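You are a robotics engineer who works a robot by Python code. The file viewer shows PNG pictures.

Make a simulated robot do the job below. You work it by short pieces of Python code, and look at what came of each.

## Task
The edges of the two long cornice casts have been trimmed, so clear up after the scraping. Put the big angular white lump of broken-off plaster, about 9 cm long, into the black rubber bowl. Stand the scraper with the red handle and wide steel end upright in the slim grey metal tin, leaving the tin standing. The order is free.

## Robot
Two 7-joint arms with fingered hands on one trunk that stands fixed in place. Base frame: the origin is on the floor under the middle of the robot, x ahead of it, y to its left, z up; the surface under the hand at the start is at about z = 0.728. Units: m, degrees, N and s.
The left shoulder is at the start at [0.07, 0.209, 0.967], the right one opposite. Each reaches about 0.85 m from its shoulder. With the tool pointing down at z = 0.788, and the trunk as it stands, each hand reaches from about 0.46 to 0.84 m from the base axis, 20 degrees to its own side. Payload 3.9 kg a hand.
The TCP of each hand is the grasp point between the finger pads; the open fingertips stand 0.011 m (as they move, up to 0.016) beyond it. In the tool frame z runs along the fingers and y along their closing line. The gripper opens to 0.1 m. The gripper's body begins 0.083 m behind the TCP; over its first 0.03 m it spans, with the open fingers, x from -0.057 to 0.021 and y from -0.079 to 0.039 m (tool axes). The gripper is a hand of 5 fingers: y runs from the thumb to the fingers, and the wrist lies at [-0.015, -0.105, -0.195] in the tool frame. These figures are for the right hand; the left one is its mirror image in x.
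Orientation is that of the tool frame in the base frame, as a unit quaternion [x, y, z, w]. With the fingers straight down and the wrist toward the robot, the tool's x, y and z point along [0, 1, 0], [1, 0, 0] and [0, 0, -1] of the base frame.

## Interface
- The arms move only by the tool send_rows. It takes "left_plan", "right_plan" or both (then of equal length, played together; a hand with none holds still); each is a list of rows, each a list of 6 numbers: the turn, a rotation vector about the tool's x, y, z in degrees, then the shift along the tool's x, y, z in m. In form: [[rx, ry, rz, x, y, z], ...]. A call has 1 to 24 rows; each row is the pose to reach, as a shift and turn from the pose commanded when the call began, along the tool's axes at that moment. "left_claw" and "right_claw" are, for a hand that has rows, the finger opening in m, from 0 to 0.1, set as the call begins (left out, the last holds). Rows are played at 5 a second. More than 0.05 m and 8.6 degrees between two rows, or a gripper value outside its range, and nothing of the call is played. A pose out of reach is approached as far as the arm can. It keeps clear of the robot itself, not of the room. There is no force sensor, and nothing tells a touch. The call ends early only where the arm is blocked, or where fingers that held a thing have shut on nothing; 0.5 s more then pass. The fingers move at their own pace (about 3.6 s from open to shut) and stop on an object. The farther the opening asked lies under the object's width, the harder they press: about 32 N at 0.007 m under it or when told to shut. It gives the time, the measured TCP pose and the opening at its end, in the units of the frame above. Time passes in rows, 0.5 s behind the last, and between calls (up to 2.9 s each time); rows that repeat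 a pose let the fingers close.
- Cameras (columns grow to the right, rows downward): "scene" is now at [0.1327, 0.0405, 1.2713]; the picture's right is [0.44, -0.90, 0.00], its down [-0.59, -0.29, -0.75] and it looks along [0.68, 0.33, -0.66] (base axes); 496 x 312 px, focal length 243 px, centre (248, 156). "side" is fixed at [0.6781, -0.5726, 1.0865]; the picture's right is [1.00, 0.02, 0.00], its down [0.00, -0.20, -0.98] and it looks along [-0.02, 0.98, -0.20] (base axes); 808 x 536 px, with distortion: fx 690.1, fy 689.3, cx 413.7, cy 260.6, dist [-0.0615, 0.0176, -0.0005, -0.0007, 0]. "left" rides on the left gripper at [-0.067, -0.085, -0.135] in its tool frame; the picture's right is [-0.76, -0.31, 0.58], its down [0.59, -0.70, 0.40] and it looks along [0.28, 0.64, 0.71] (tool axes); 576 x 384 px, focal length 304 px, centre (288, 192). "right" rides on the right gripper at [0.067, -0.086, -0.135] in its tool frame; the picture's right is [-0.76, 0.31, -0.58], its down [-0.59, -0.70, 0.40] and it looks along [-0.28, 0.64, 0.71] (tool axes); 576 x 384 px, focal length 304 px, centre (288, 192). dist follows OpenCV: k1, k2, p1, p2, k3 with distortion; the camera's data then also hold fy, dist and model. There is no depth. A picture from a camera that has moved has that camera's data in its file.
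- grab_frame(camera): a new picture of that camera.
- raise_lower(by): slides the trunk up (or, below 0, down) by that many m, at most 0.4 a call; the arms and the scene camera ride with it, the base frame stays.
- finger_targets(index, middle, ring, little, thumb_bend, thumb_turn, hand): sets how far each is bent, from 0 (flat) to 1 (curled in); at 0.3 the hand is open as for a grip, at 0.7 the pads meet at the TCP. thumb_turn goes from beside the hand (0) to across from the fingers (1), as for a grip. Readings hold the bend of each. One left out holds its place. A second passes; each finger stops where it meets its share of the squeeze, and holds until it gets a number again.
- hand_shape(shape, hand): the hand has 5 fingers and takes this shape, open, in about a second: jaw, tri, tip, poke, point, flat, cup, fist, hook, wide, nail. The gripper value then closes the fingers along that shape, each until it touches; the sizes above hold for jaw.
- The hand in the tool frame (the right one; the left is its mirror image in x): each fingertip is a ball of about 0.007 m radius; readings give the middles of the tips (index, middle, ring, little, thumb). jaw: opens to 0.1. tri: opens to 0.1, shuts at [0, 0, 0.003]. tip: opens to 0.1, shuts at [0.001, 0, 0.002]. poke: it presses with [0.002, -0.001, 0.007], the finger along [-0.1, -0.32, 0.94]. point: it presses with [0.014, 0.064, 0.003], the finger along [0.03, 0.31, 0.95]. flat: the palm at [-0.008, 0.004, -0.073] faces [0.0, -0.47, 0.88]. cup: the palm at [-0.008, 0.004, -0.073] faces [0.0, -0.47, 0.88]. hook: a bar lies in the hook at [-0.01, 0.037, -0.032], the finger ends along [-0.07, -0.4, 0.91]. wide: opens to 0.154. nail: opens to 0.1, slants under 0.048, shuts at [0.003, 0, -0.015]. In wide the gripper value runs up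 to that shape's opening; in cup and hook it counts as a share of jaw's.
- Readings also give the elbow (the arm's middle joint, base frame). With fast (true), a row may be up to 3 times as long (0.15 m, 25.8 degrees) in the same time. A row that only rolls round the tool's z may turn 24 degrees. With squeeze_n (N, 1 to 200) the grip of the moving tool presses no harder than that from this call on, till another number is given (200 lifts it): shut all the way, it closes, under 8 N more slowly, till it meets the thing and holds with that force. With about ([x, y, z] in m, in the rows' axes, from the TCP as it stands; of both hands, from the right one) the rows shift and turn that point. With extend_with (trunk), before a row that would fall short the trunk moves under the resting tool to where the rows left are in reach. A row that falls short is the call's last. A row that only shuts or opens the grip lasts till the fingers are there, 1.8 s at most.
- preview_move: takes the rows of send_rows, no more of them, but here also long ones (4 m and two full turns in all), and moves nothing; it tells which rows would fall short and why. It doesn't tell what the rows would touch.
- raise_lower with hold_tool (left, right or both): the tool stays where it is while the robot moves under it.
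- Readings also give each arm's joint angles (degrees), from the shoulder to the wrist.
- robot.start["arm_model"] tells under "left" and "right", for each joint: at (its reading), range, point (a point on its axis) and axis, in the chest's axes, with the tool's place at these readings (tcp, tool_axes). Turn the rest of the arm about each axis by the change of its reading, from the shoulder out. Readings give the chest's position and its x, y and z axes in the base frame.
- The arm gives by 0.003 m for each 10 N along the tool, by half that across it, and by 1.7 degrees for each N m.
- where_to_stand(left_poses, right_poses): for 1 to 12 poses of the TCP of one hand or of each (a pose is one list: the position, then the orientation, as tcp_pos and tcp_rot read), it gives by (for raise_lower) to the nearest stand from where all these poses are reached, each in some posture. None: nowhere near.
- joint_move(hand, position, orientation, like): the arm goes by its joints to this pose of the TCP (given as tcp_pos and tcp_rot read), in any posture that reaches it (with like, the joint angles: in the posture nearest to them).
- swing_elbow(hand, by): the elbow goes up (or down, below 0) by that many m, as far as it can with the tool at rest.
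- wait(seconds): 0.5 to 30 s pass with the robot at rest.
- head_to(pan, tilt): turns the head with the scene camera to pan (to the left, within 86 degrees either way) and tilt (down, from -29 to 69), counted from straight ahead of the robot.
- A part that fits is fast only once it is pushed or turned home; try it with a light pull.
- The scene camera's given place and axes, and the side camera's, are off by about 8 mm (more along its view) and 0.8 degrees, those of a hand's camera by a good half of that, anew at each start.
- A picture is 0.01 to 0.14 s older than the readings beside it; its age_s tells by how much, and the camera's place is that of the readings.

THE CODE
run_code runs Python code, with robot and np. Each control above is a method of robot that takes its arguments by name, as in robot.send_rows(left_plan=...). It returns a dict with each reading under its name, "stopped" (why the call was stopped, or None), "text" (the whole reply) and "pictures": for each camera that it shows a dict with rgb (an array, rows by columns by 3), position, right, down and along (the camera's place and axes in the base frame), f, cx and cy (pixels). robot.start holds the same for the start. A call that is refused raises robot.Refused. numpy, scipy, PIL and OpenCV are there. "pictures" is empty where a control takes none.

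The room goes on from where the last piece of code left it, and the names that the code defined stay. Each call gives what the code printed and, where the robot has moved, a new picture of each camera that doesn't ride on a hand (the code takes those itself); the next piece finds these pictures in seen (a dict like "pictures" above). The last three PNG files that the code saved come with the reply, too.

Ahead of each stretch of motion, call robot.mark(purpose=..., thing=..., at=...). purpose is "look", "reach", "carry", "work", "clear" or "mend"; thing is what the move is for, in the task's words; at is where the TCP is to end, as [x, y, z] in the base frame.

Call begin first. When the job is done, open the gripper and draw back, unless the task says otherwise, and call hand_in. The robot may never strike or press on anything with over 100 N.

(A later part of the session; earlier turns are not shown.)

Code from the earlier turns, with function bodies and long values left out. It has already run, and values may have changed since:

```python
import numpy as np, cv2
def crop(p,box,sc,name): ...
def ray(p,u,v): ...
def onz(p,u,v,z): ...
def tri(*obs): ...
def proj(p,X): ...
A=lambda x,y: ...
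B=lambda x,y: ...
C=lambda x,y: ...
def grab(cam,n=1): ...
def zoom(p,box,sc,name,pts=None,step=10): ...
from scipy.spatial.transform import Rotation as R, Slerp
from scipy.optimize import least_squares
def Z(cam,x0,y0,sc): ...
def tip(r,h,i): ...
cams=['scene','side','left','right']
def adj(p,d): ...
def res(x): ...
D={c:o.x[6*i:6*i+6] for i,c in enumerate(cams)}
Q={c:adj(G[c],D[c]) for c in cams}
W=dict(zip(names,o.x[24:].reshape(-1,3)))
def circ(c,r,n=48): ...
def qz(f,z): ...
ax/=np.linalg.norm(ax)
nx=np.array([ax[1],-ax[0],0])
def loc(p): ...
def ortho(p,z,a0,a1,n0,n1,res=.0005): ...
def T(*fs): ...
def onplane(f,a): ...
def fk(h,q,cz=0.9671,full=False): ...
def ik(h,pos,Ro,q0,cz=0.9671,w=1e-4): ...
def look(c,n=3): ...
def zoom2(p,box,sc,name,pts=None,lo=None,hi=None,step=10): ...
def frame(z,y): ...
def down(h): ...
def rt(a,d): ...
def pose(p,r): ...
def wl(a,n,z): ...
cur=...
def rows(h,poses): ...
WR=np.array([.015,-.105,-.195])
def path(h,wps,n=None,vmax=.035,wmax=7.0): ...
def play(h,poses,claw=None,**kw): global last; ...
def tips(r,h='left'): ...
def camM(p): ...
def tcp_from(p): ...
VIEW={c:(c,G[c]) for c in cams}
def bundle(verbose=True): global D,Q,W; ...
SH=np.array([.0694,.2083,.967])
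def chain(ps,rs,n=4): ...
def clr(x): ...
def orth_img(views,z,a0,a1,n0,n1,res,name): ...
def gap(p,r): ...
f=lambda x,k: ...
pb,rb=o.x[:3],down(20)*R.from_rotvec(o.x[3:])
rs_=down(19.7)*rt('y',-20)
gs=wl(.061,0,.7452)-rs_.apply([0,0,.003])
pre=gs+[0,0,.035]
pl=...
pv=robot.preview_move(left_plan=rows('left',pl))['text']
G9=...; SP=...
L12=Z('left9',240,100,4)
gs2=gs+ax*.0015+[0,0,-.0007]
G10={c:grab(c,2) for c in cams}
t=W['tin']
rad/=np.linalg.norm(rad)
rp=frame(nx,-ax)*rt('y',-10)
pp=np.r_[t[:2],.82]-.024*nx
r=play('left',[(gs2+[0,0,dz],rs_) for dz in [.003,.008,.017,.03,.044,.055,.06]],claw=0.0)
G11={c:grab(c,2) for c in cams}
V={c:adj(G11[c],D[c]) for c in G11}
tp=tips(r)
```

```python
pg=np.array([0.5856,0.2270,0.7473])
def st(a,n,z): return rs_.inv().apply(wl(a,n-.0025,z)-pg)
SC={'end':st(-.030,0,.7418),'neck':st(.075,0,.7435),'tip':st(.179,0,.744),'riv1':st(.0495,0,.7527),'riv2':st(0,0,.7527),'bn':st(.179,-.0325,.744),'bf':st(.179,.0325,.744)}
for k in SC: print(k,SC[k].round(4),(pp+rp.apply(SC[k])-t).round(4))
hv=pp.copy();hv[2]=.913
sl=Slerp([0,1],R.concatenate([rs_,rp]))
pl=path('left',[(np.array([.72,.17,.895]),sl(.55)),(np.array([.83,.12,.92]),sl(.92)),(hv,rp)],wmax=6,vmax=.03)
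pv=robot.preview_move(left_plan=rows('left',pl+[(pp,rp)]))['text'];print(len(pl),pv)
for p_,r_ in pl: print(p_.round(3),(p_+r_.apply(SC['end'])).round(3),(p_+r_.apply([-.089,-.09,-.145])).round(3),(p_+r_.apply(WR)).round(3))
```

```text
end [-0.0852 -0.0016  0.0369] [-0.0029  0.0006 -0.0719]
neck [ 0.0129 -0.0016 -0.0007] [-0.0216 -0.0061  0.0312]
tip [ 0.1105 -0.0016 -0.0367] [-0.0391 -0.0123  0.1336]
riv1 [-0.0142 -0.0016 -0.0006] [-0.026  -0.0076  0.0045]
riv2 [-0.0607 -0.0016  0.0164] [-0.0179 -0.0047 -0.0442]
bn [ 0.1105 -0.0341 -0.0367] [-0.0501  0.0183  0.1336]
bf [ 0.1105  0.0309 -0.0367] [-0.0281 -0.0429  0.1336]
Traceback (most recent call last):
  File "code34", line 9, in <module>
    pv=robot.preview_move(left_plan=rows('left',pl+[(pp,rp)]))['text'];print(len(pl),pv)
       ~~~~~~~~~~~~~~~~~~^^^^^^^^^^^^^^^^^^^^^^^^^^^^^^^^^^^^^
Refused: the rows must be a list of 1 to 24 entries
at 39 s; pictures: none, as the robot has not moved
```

```python
pl=path('left',[(np.array([.71,.175,.895]),sl(.48)),(np.array([.83,.12,.92]),sl(.89)),(hv,rp)],n=22,wmax=6,vmax=.03)
pv=robot.preview_move(left_plan=rows('left',pl+[(pp,rp)]))['text'];print(len(pl),pv)
pr=cur['left'][1]
for p_,r_ in pl: print(p_.round(3),(p_+r_.apply(SC['end'])).round(3),(p_+r_.apply([-.089,-.09,-.145])).round(3),(p_+r_.apply(WR)).round(3),np.degrees((pr.inv()*r_).magnitude()).round(1));pr=r_
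```

```text
22 every row is in reach
left fingertips at the last pose, as now bent (base frame): [[0.886, 0.09, 0.811], [0.889, 0.091, 0.829], [0.827, 0.103, 0.853], [0.822, 0.099, 0.863], [0.878, 0.118, 0.82]]
[0.59  0.226 0.811] [0.618 0.138 0.804] [0.513 0.161 0.975] [0.462 0.264 0.989] 2.1
[0.598 0.223 0.82 ] [0.623 0.135 0.808] [0.515 0.151 0.977] [0.467 0.256 0.996] 4.2
[0.611 0.218 0.831] [0.631 0.13  0.813] [0.517 0.138 0.979] [0.474 0.243 1.004] 6.3
[0.623 0.213 0.842] [0.64  0.125 0.817] [0.519 0.126 0.979] [0.481 0.231 1.012] 6.3
[0.636 0.207 0.853] [0.649 0.121 0.821] [0.521 0.116 0.977] [0.487 0.22  1.018] 6.3
[0.649 0.202 0.863] [0.658 0.118 0.824] [0.524 0.107 0.974] [0.494 0.209 1.022] 6.3
[0.662 0.196 0.871] [0.668 0.116 0.826] [0.527 0.1   0.97 ] [0.501 0.199 1.025] 6.3
[0.675 0.19  0.879] [0.679 0.114 0.827] [0.531 0.094 0.964] [0.509 0.189 1.026] 6.3
[0.688 0.185 0.886] [0.691 0.112 0.828] [0.536 0.09  0.956] [0.516 0.181 1.026] 6.3
[0.702 0.179 0.892] [0.703 0.112 0.828] [0.542 0.087 0.948] [0.524 0.173 1.025] 6.3
[0.715 0.173 0.897] [0.716 0.111 0.827] [0.549 0.086 0.939] [0.532 0.166 1.021] 6.3
[0.729 0.166 0.901] [0.729 0.111 0.827] [0.556 0.086 0.929] [0.54  0.16  1.018] 6.3
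[0.742 0.16  0.906] [0.742 0.112 0.826] [0.564 0.088 0.92 ] [0.548 0.155 1.014] 6.3
[0.755 0.154 0.91 ] [0.756 0.112 0.827] [0.573 0.091 0.911] [0.557 0.15  1.01 ] 6.3
[0.769 0.147 0.913] [0.771 0.113 0.827] [0.584 0.095 0.902] [0.567 0.147 1.005] 6.3
[0.783 0.14  0.916] [0.787 0.113 0.827] [0.596 0.1   0.893] [0.578 0.144 1.   ] 6.3
[0.799 0.133 0.918] [0.805 0.113 0.828] [0.611 0.106 0.885] [0.59  0.142 0.994] 6.3
[0.815 0.126 0.92 ] [0.824 0.114 0.828] [0.628 0.113 0.877] [0.605 0.14  0.988] 6.3
[0.834 0.118 0.92 ] [0.846 0.113 0.828] [0.648 0.12  0.869] [0.621 0.139 0.981] 6.3
[0.856 0.11  0.917] [0.872 0.112 0.826] [0.673 0.127 0.86 ] [0.643 0.138 0.972] 6.3
[0.873 0.105 0.915] [0.891 0.111 0.824] [0.692 0.131 0.854] [0.659 0.137 0.965] 4.2
[0.881 0.102 0.913] [0.901 0.111 0.823] [0.702 0.133 0.851] [0.668 0.137 0.962] 2.1
at 39 s; pictures: scene, side
```

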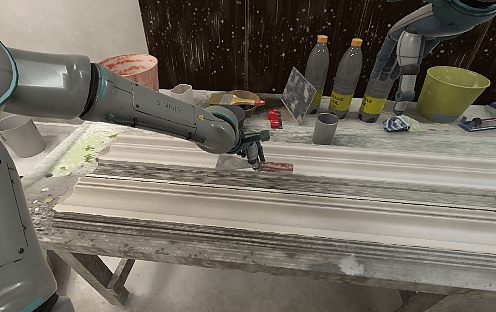

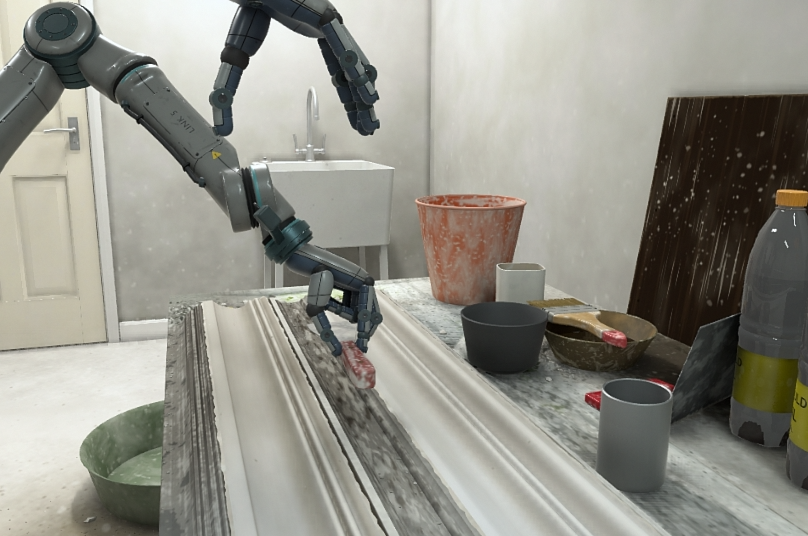

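```python
pl=path('left',[(np.array([.715,.18,.897]),sl(.48)),(np.array([.838,.12,.928]),sl(.89)),(hv,rp)],n=22,wmax=6,vmax=.03)
r=play('left',pl)
print(r['left_fingertips'],r['left_elbow'])
G12={c:grab(c,3) for c in cams};V={c:adj(G12[c],D[c]) for c in G12}
p_,r_=tcp_from(G12['left']);print(p_)
tp=np.r_[tips(r),[p_+r_.apply(v) for v in SC.values()],circ(t,.035,24)]
zoom2(V['side'],(400,150,720,510),3,'a.png',lo=10,pts=tp,step=20)
zoom2(V['left'],(0,0,576,384),2,'b.png',pts=tp,step=50)
zoom2(V['right'],(190,20,340,190),6,'c.png',pts=tp)
```

```text
t 43.8 stopped None pos [0.8798 0.1017 0.9138] err [-0.0016 -0.0004  0.0008] [-0.25  0.09  0.1 ] w 0.0141 q [100.6, 14.6, 62.4, 44.5, -162.6, -8.9, 19.7] chest [0.0001, -0.0003, 0.9661]
[[-0.008, 0.0135, 0.0032], [0.0085, 0.0122, 0.0028], [0.0226, -0.0189, -0.055], [0.0319, -0.0171, -0.0633], [-0.0011, -0.0162, 0.0018]] [0.3517, 0.2561, 1.0075]
[0.87985809 0.10077023 0.91215877]
at 44 s; pictures: scene, side, a.png, b.png, c.png
```

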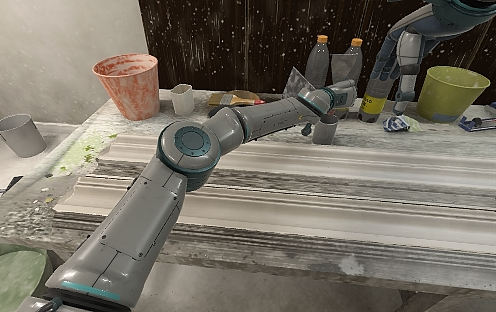

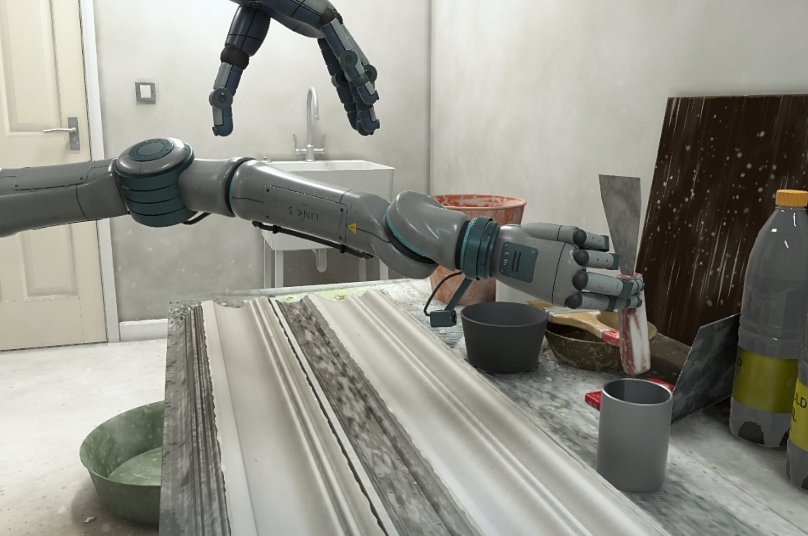

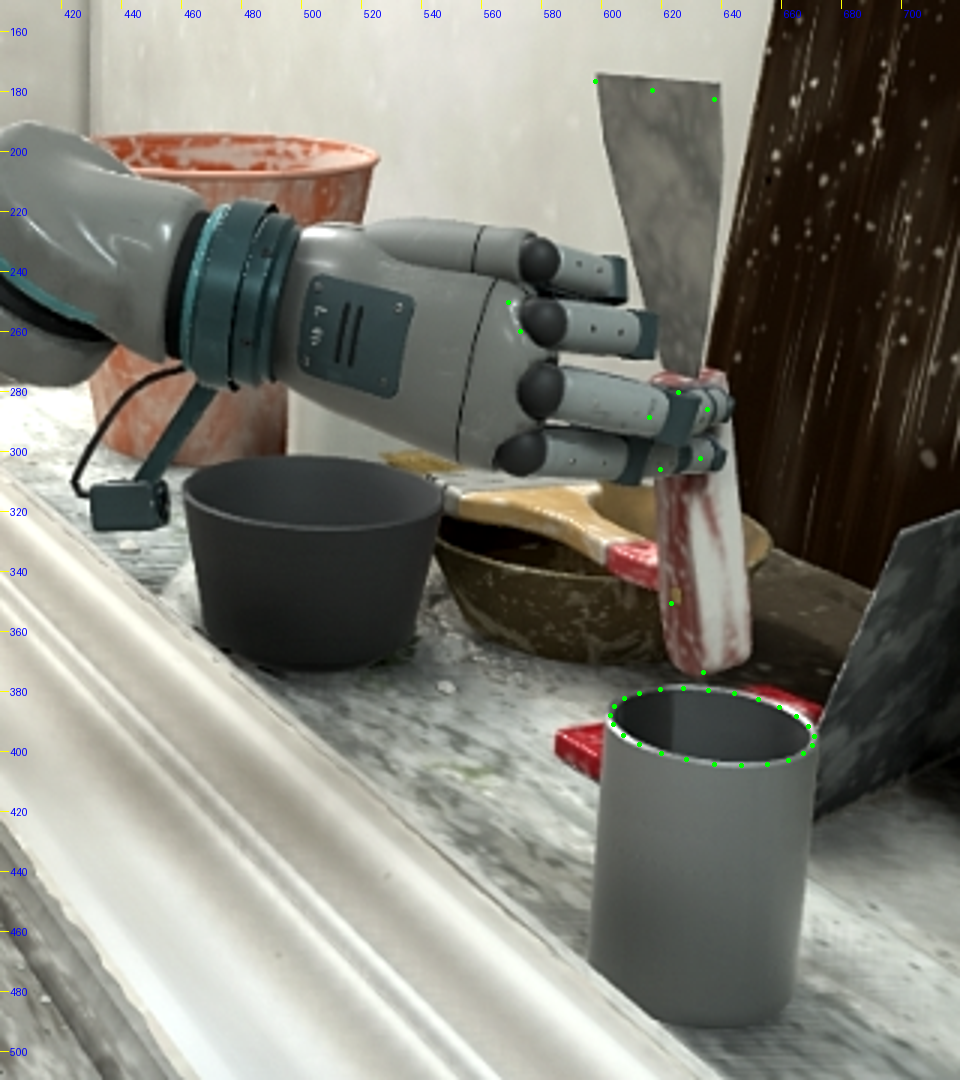

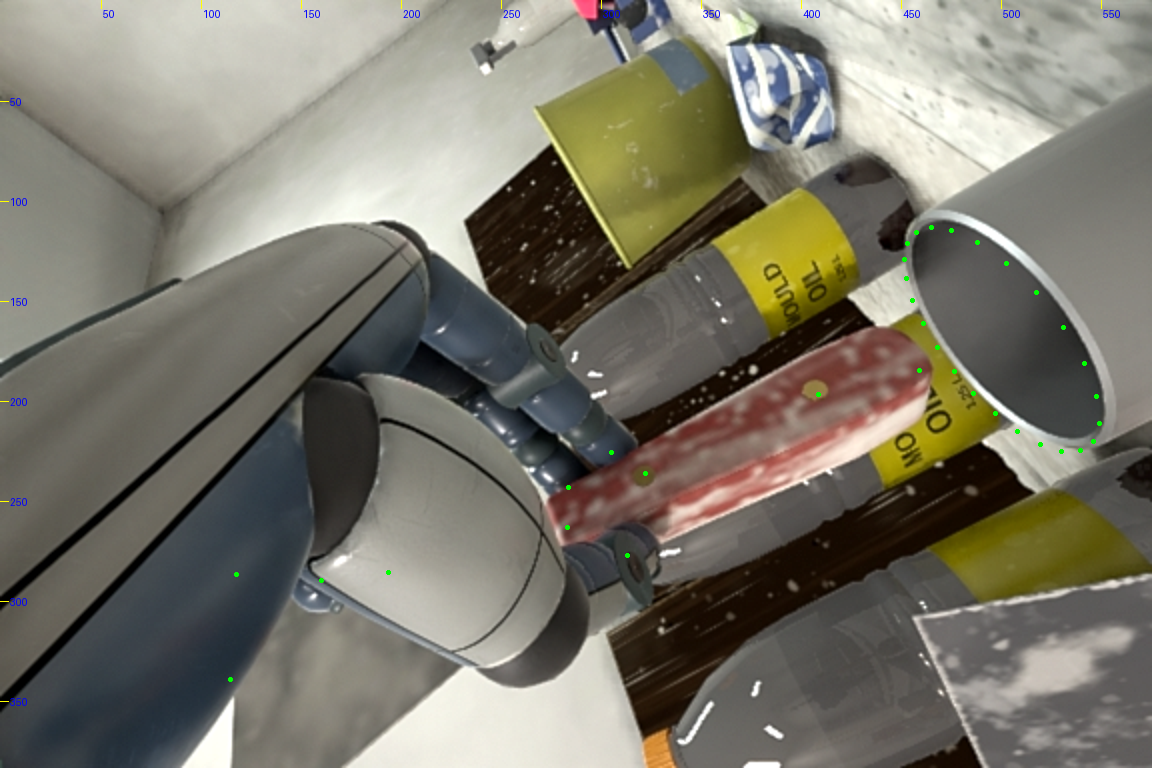

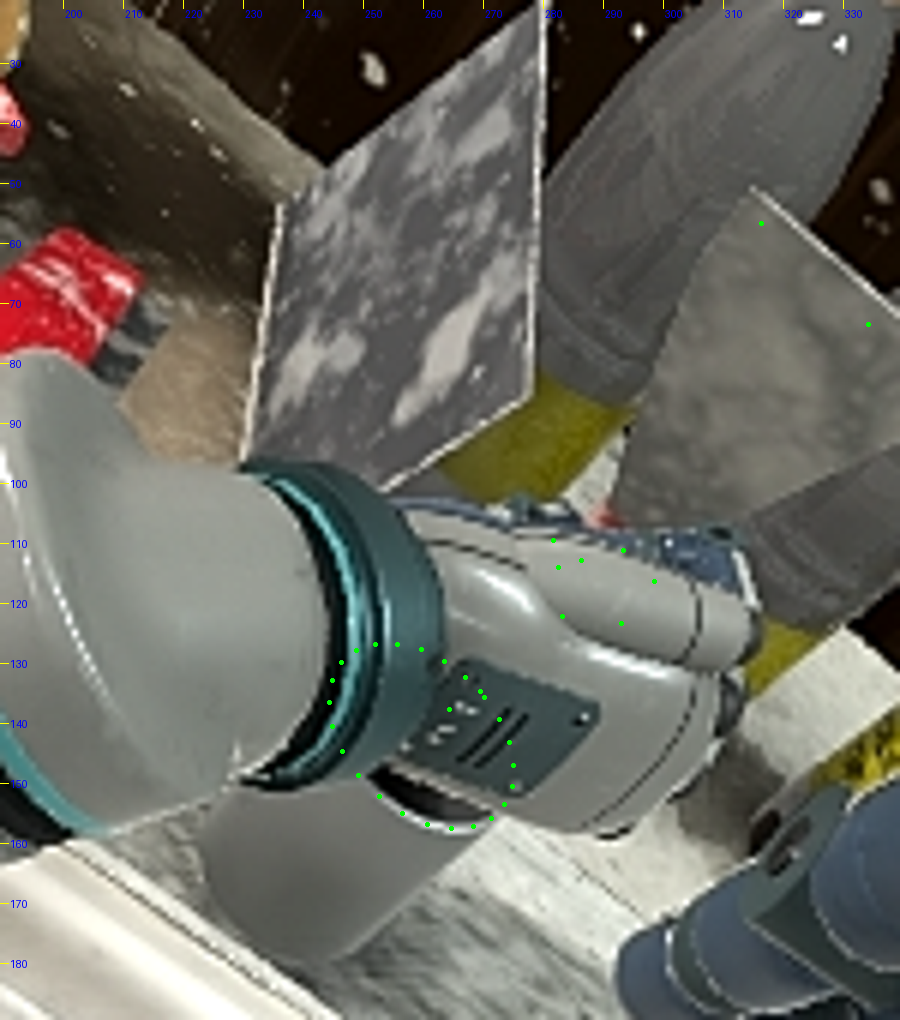

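```python
Q['left12']=V['left'];L13=Z('left12',0,0,2);S9=Z('side',400,150,3)
# rim centre line by brightness
pl_=V['left'];gray=pl_['rgb'].astype(float).mean(2)
rim=np.array([L13(*xy)[1:] for xy in [(935,214),(910,250),(935,326),(1000,407),(1082,444),(1110,405),(1085,328),(1030,262),(975,224)]])
def rres(x):
    uv=proj(pl_,circ(x[:3],.0352,2000));return np.linalg.norm(uv[None]-rim[:,None],axis=2).min(1)
o=least_squares(rres,t+[0,0,-.002],diff_step=1e-4);t2=o.x;print(t2,t,o.fun.round(1))
e=T(L13(815,390),S9(675,595));print('riv2',e,p_+r_.apply(SC['riv2']))
print('side: tin',proj(V['side'],t2),proj(V['side'],t))
for k,xy in [('riv2',(815,390)),('riv1',(643,475))]:
    o_,d_=ray(pl_,*L13(*xy)[1:]);X=p_+r_.apply(SC[k]);Y=o_+d_*((X-o_)@d_);print(k,(Y-t2)@ax,(Y-t2)@nx,(Y-t2)[2])
zoom2(V['left'],(380,80,576,260),6,'b.png',pts=circ(t2,.0352,24))
zoom2(V['side'],(560,260,690,420),7,'a.png',lo=10,pts=np.r_[tips(r),circ(t2,.0352,24)])
```

```text
[0.90120501 0.10900133 0.79972385] [0.90404182 0.11017188 0.80159764] [0.5 0.5 0.4 0.7 0.2 0.6 0.6 0.1 0.4]
riv2 (array([0.8849, 0.1029, 0.8511]), [0.0016, 0.0016]) [0.88441957 0.10398595 0.84950524]
side: tin [[634.14386258 393.41200541]] [[636.60475885 391.35276756]]
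riv2 -0.00033466249248952556 -0.018169811646814405 0.04997625113661264
riv1 0.001146702600902919 -0.025983296148726742 0.09927080155644397
at 44 s; pictures: b.png, a.png
```

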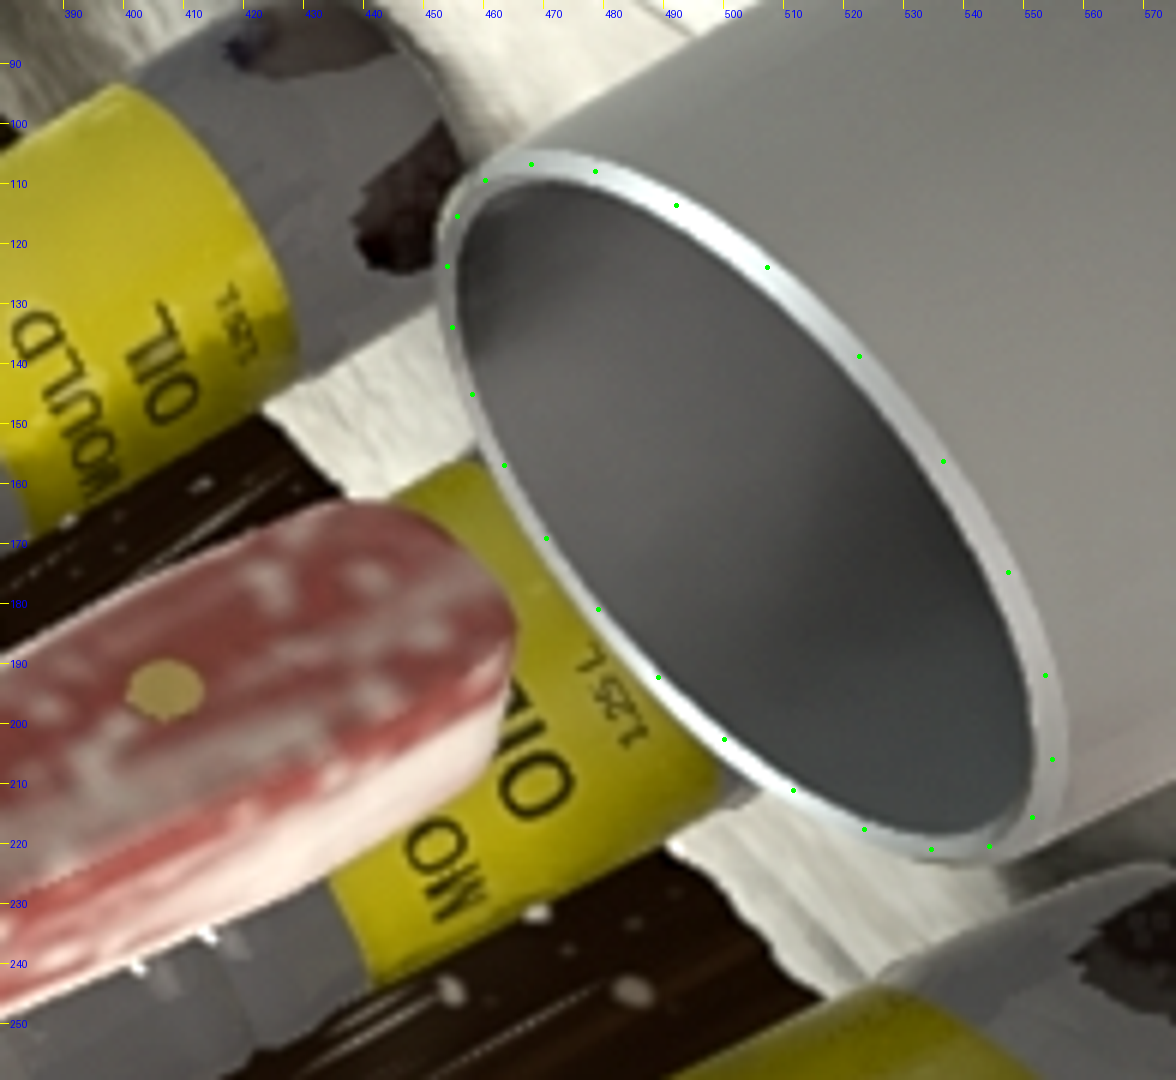

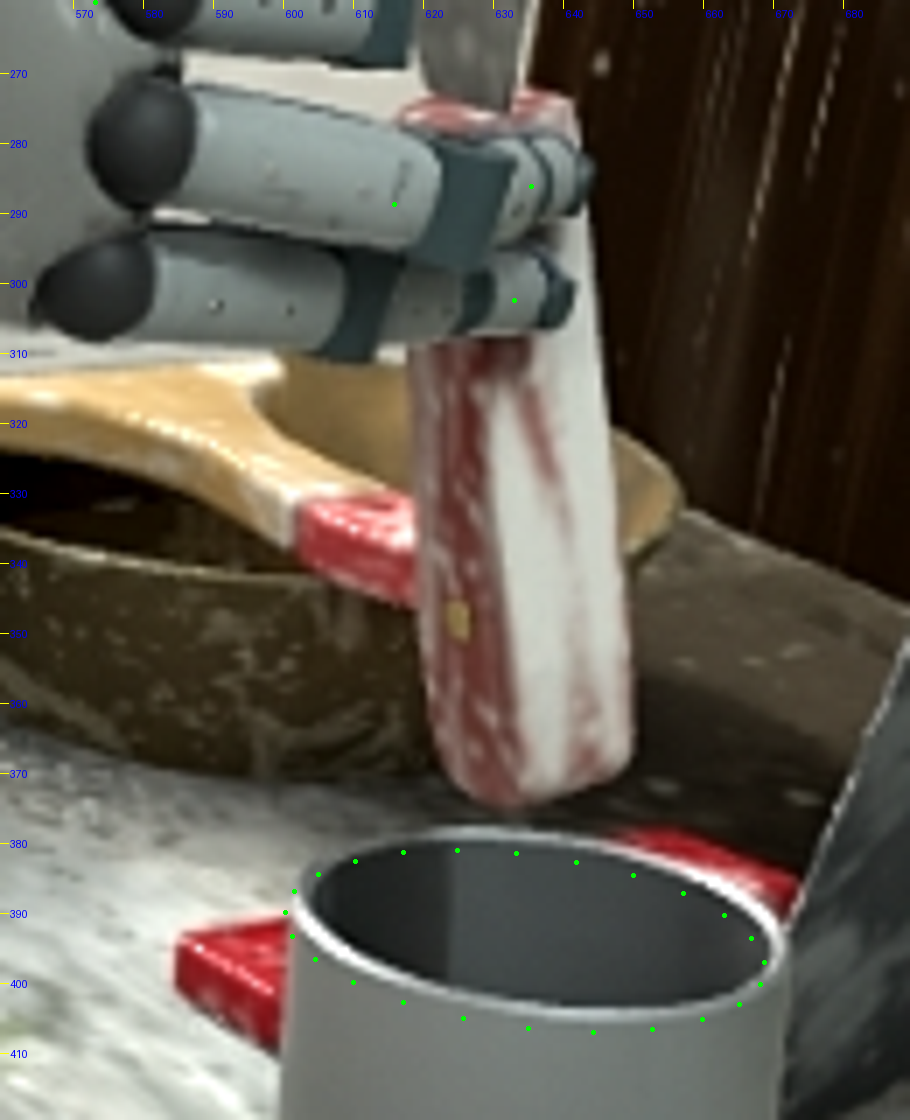

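```python
pp2=hv+[0,0,-.090]-.002*nx
pl=path('left',[(pp2,rp)],n=9)
pv=robot.preview_move(left_plan=rows('left',pl))['text'];print(pv)
robot.mark(purpose='carry',thing='the scraper into the slim grey metal tin',at=pp2.tolist())
if pv.startswith('every'):
    r=play('left',pl)
    print(r['left_fingertips'],r['left_elbow'])
    G13={c:grab(c,2) for c in cams};V={c:adj(G13[c],D[c]) for c in G13}
    p_,r_=tcp_from(G13['left']);print(p_)
    zoom2(V['side'],(400,240,720,510),4,'a.png',lo=10,pts=circ(t,.0352,24),step=20)
    zoom2(V['left'],(200,80,576,384),3,'b.png',pts=circ(t2,.0352,24),step=50)
```

```text
every row is in reach
left fingertips at the last pose, as now bent (base frame): [[0.885, 0.088, 0.815], [0.887, 0.09, 0.831], [0.825, 0.102, 0.856], [0.82, 0.098, 0.866], [0.875, 0.117, 0.822]]
t 46.1 stopped None pos [0.8798 0.101  0.8233] err [ 0.0002 -0.0004  0.0003] [ 0.03 -0.11 -0.01] w 0.012 q [75.3, 14.3, 105.1, 40.5, -165.0, -9.6, -21.3] chest [0.0002, -0.0003, 0.9662]
[[-0.0085, 0.0127, 0.0033], [0.0085, 0.0122, 0.0028], [0.0226, -0.0189, -0.055], [0.0319, -0.0171, -0.0633], [0.0008, -0.0163, 0.0034]] [0.3493, 0.2541, 0.9019]
[0.87748872 0.09943263 0.82077187]
at 46 s; pictures: scene, side, a.png, b.png
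```

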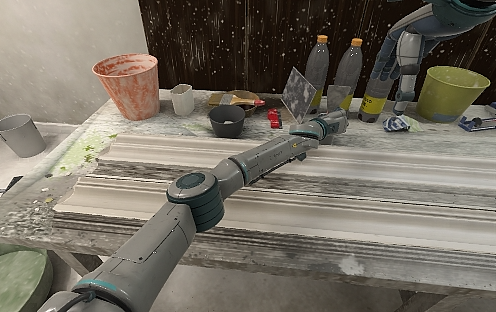

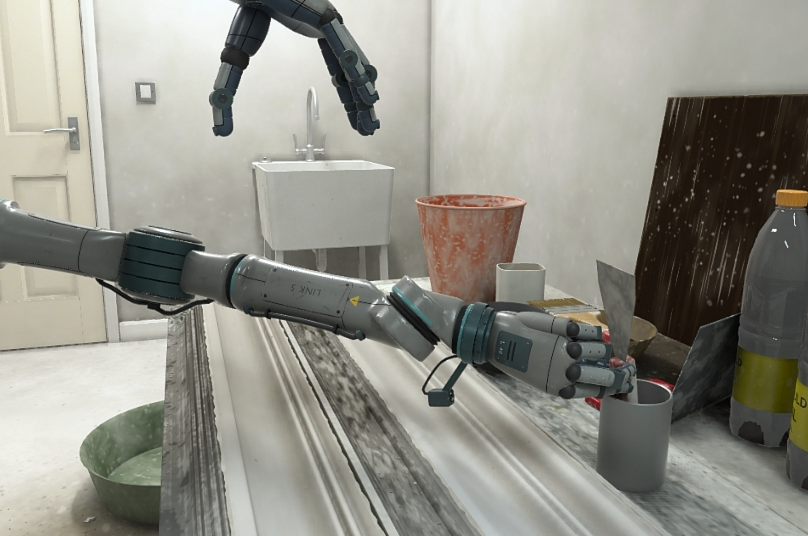

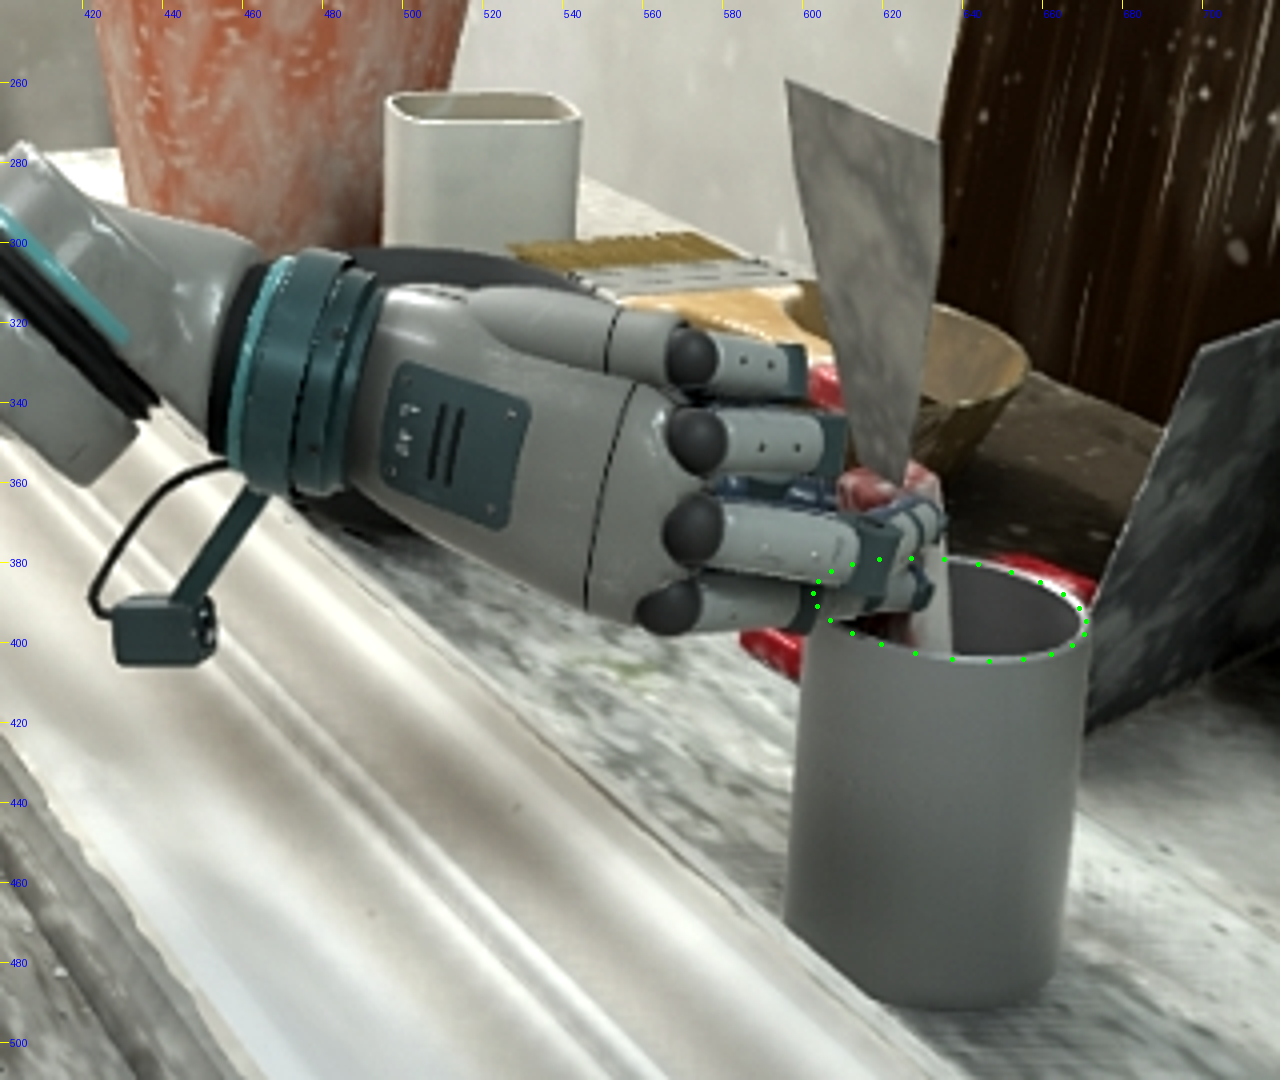

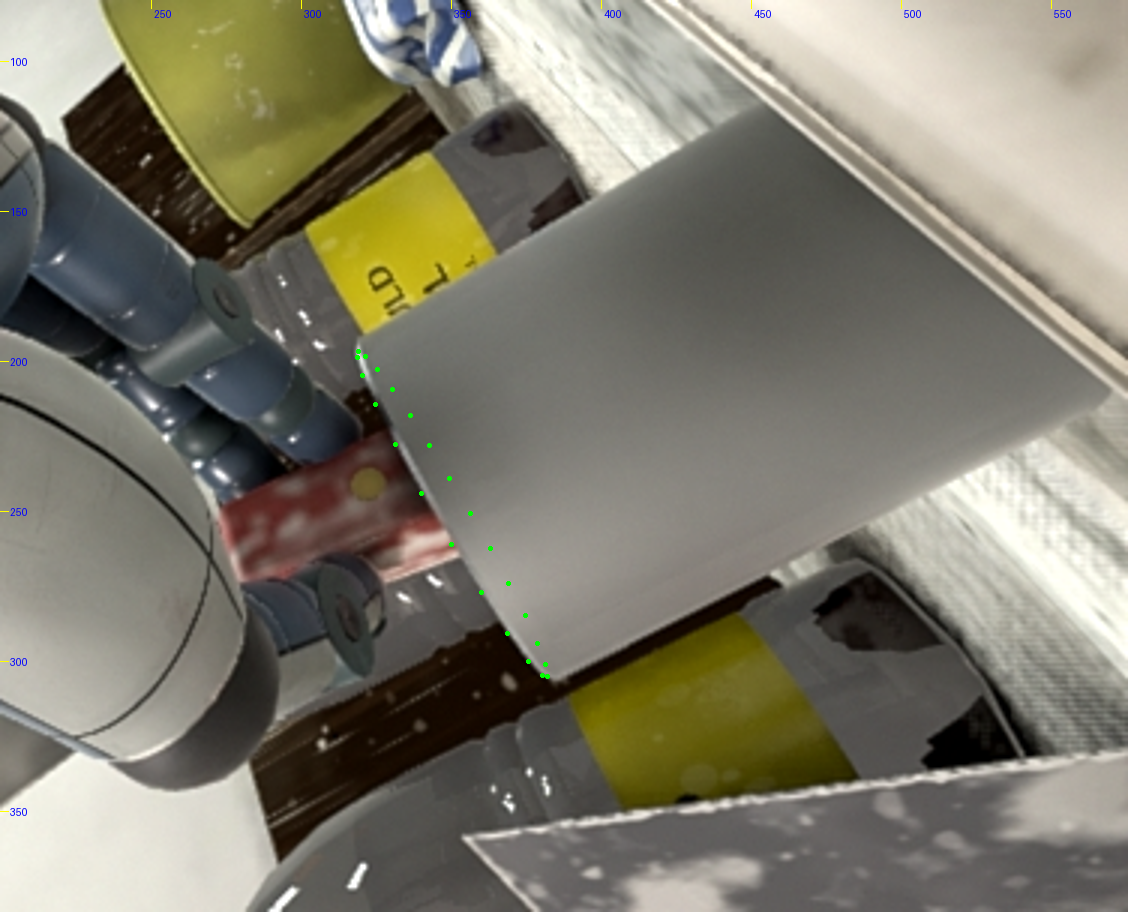

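```python
back=pp2-.13*nx+[0,0,.06]
robot.mark(purpose='clear',thing='the scraper standing in the tin',at=back.tolist())
r=play('left',[cur['left']],claw=0.062)
print(r['left_fingertips'])
G14={c:grab(c,2) for c in cams};V={c:adj(G14[c],D[c]) for c in G14}
zoom2(V['side'],(500,240,720,510),4,'a.png',lo=10,pts=circ(t,.0352,24),step=20)
zoom2(V['left'],(0,0,576,384),2,'b.png',pts=circ(t2,.0352,24),step=50)
zoom2(V['right'],(190,60,340,200),6,'c.png')
```

```text
t 47.5 stopped None pos [0.8798 0.101  0.8234] err [ 0.0002 -0.0004  0.0004] [ 0.03 -0.11 -0.01] w 0.0603 q [75.2, 14.2, 105.4, 40.5, -165.0, -9.6, -21.5] chest [0.0001, -0.0003, 0.9662]
[[-0.0095, 0.039, 0.004], [0.0085, 0.0381, 0.0044], [0.024, -0.0178, -0.0411], [0.0335, -0.0155, -0.05], [-0.0002, -0.0401, 0.0028]]
at 48 s; pictures: scene, side, a.png, b.png, c.png
```

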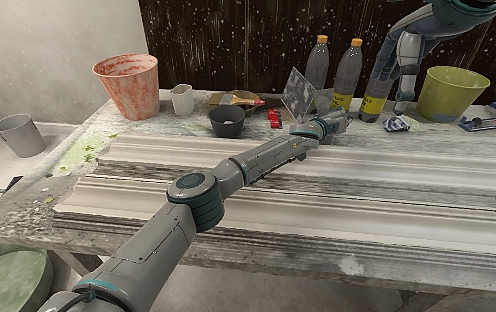

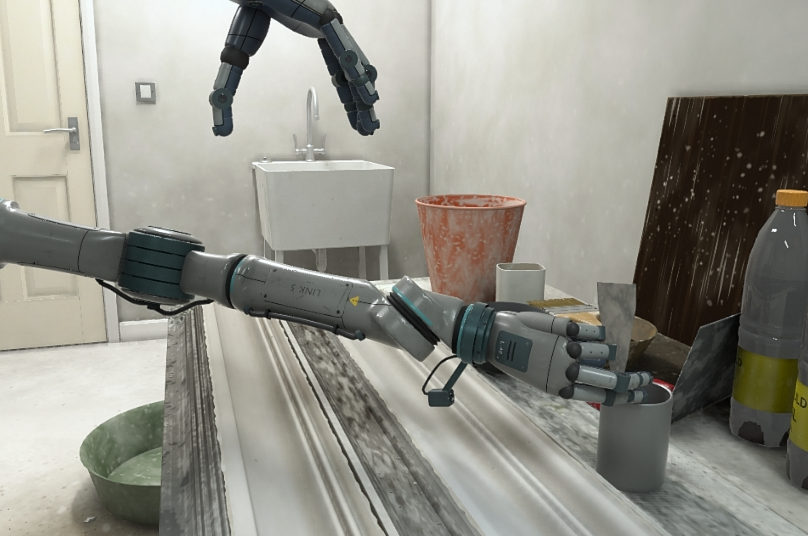

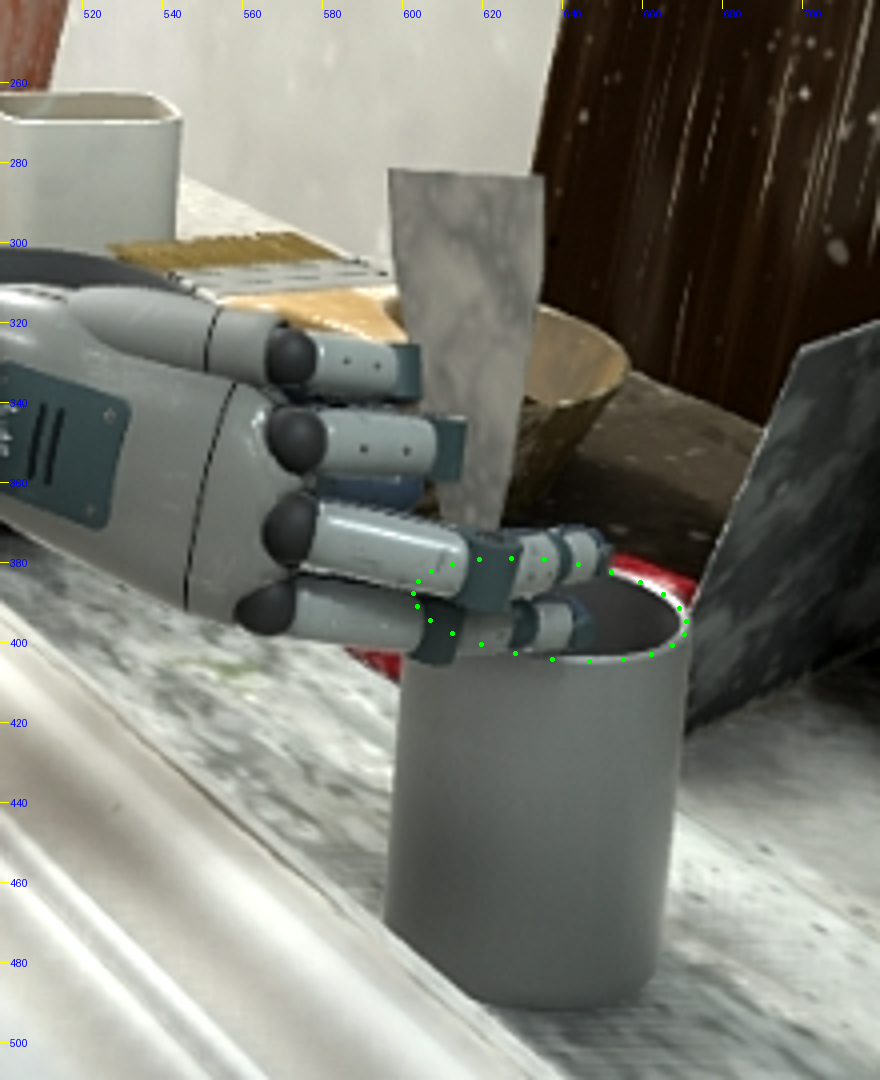

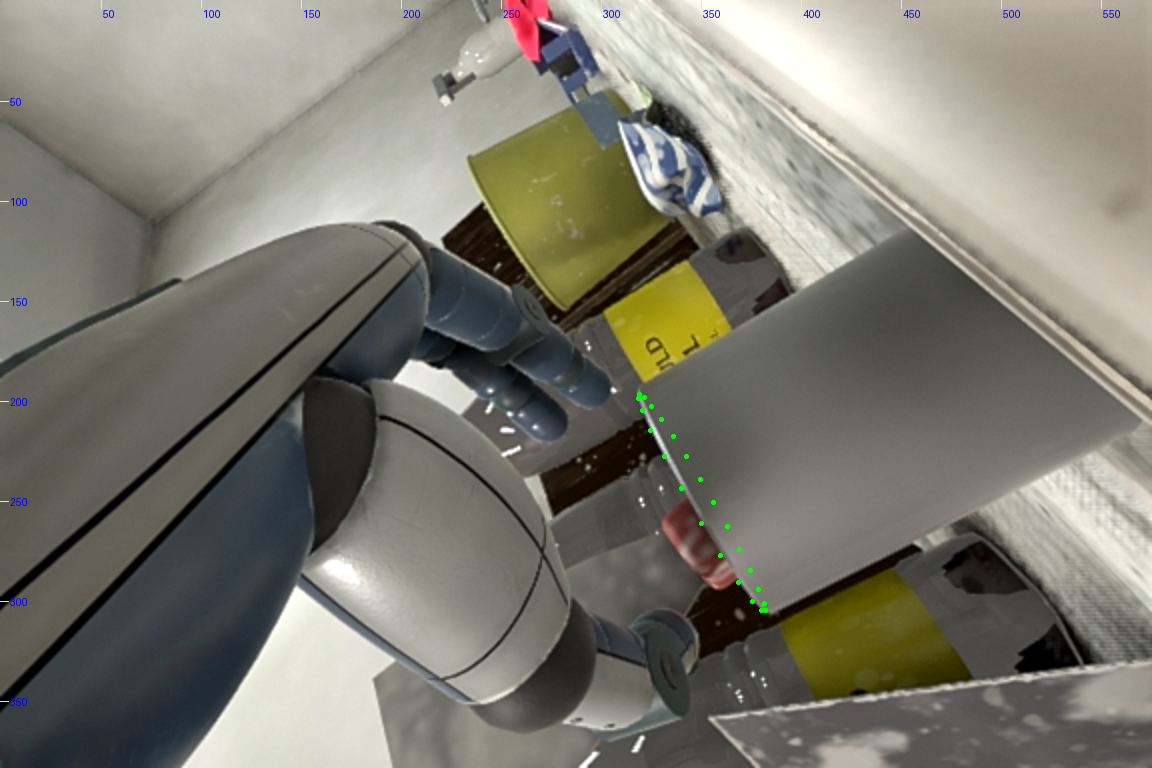

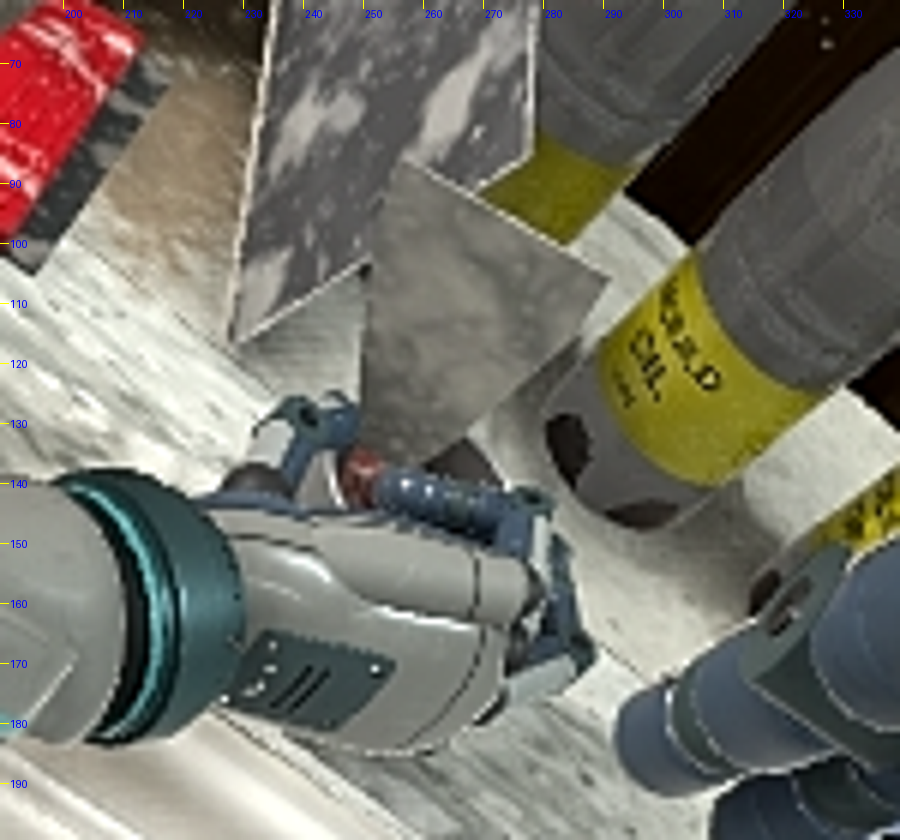

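```python
back=pp2-.16*rad+.01*ax+[0,0,.07]
pl=path('left',[(pp2-.035*nx+.008*ax+[0,0,.004],rp),(back,rp*rt('y',-10))],n=11)
pv=robot.preview_move(left_plan=rows('left',pl))['text'];print(pv)
robot.mark(purpose='clear',thing='the scraper standing in the tin',at=back.tolist())
if pv.startswith('every'):
    r=play('left',pl,claw=0.1)
    print(r['left_elbow'])
    G15={c:grab(c,2) for c in cams};V={c:adj(G15[c],D[c]) for c in G15}
    zoom2(V['side'],(500,240,720,510),4,'a.png',lo=10,pts=circ(t,.0352,24),step=20)
    zoom2(V['left'],(0,0,576,384),2,'b.png',step=50)
    zoom2(V['right'],(20,0,340,200),4,'c.png',step=20)
```

```text
every row is in reach
left fingertips at the last pose, as now bent (base frame): [[0.73, 0.094, 0.884], [0.736, 0.096, 0.901], [0.682, 0.135, 0.93], [0.678, 0.132, 0.942], [0.706, 0.167, 0.892]]
t 50.2 stopped None pos [0.7169 0.1293 0.8943] err [-0.0004 -0.0002  0.0013] [ 0.   -0.35 -0.36] w 0.0999 q [67.7, 46.3, 118.4, 101.0, -136.4, -48.9, -18.4] chest [-0.0007, 0.0008, 0.9664]
[0.2783, 0.3974, 0.8978]
at 50 s; pictures: scene, side, a.png, b.png, c.png
```

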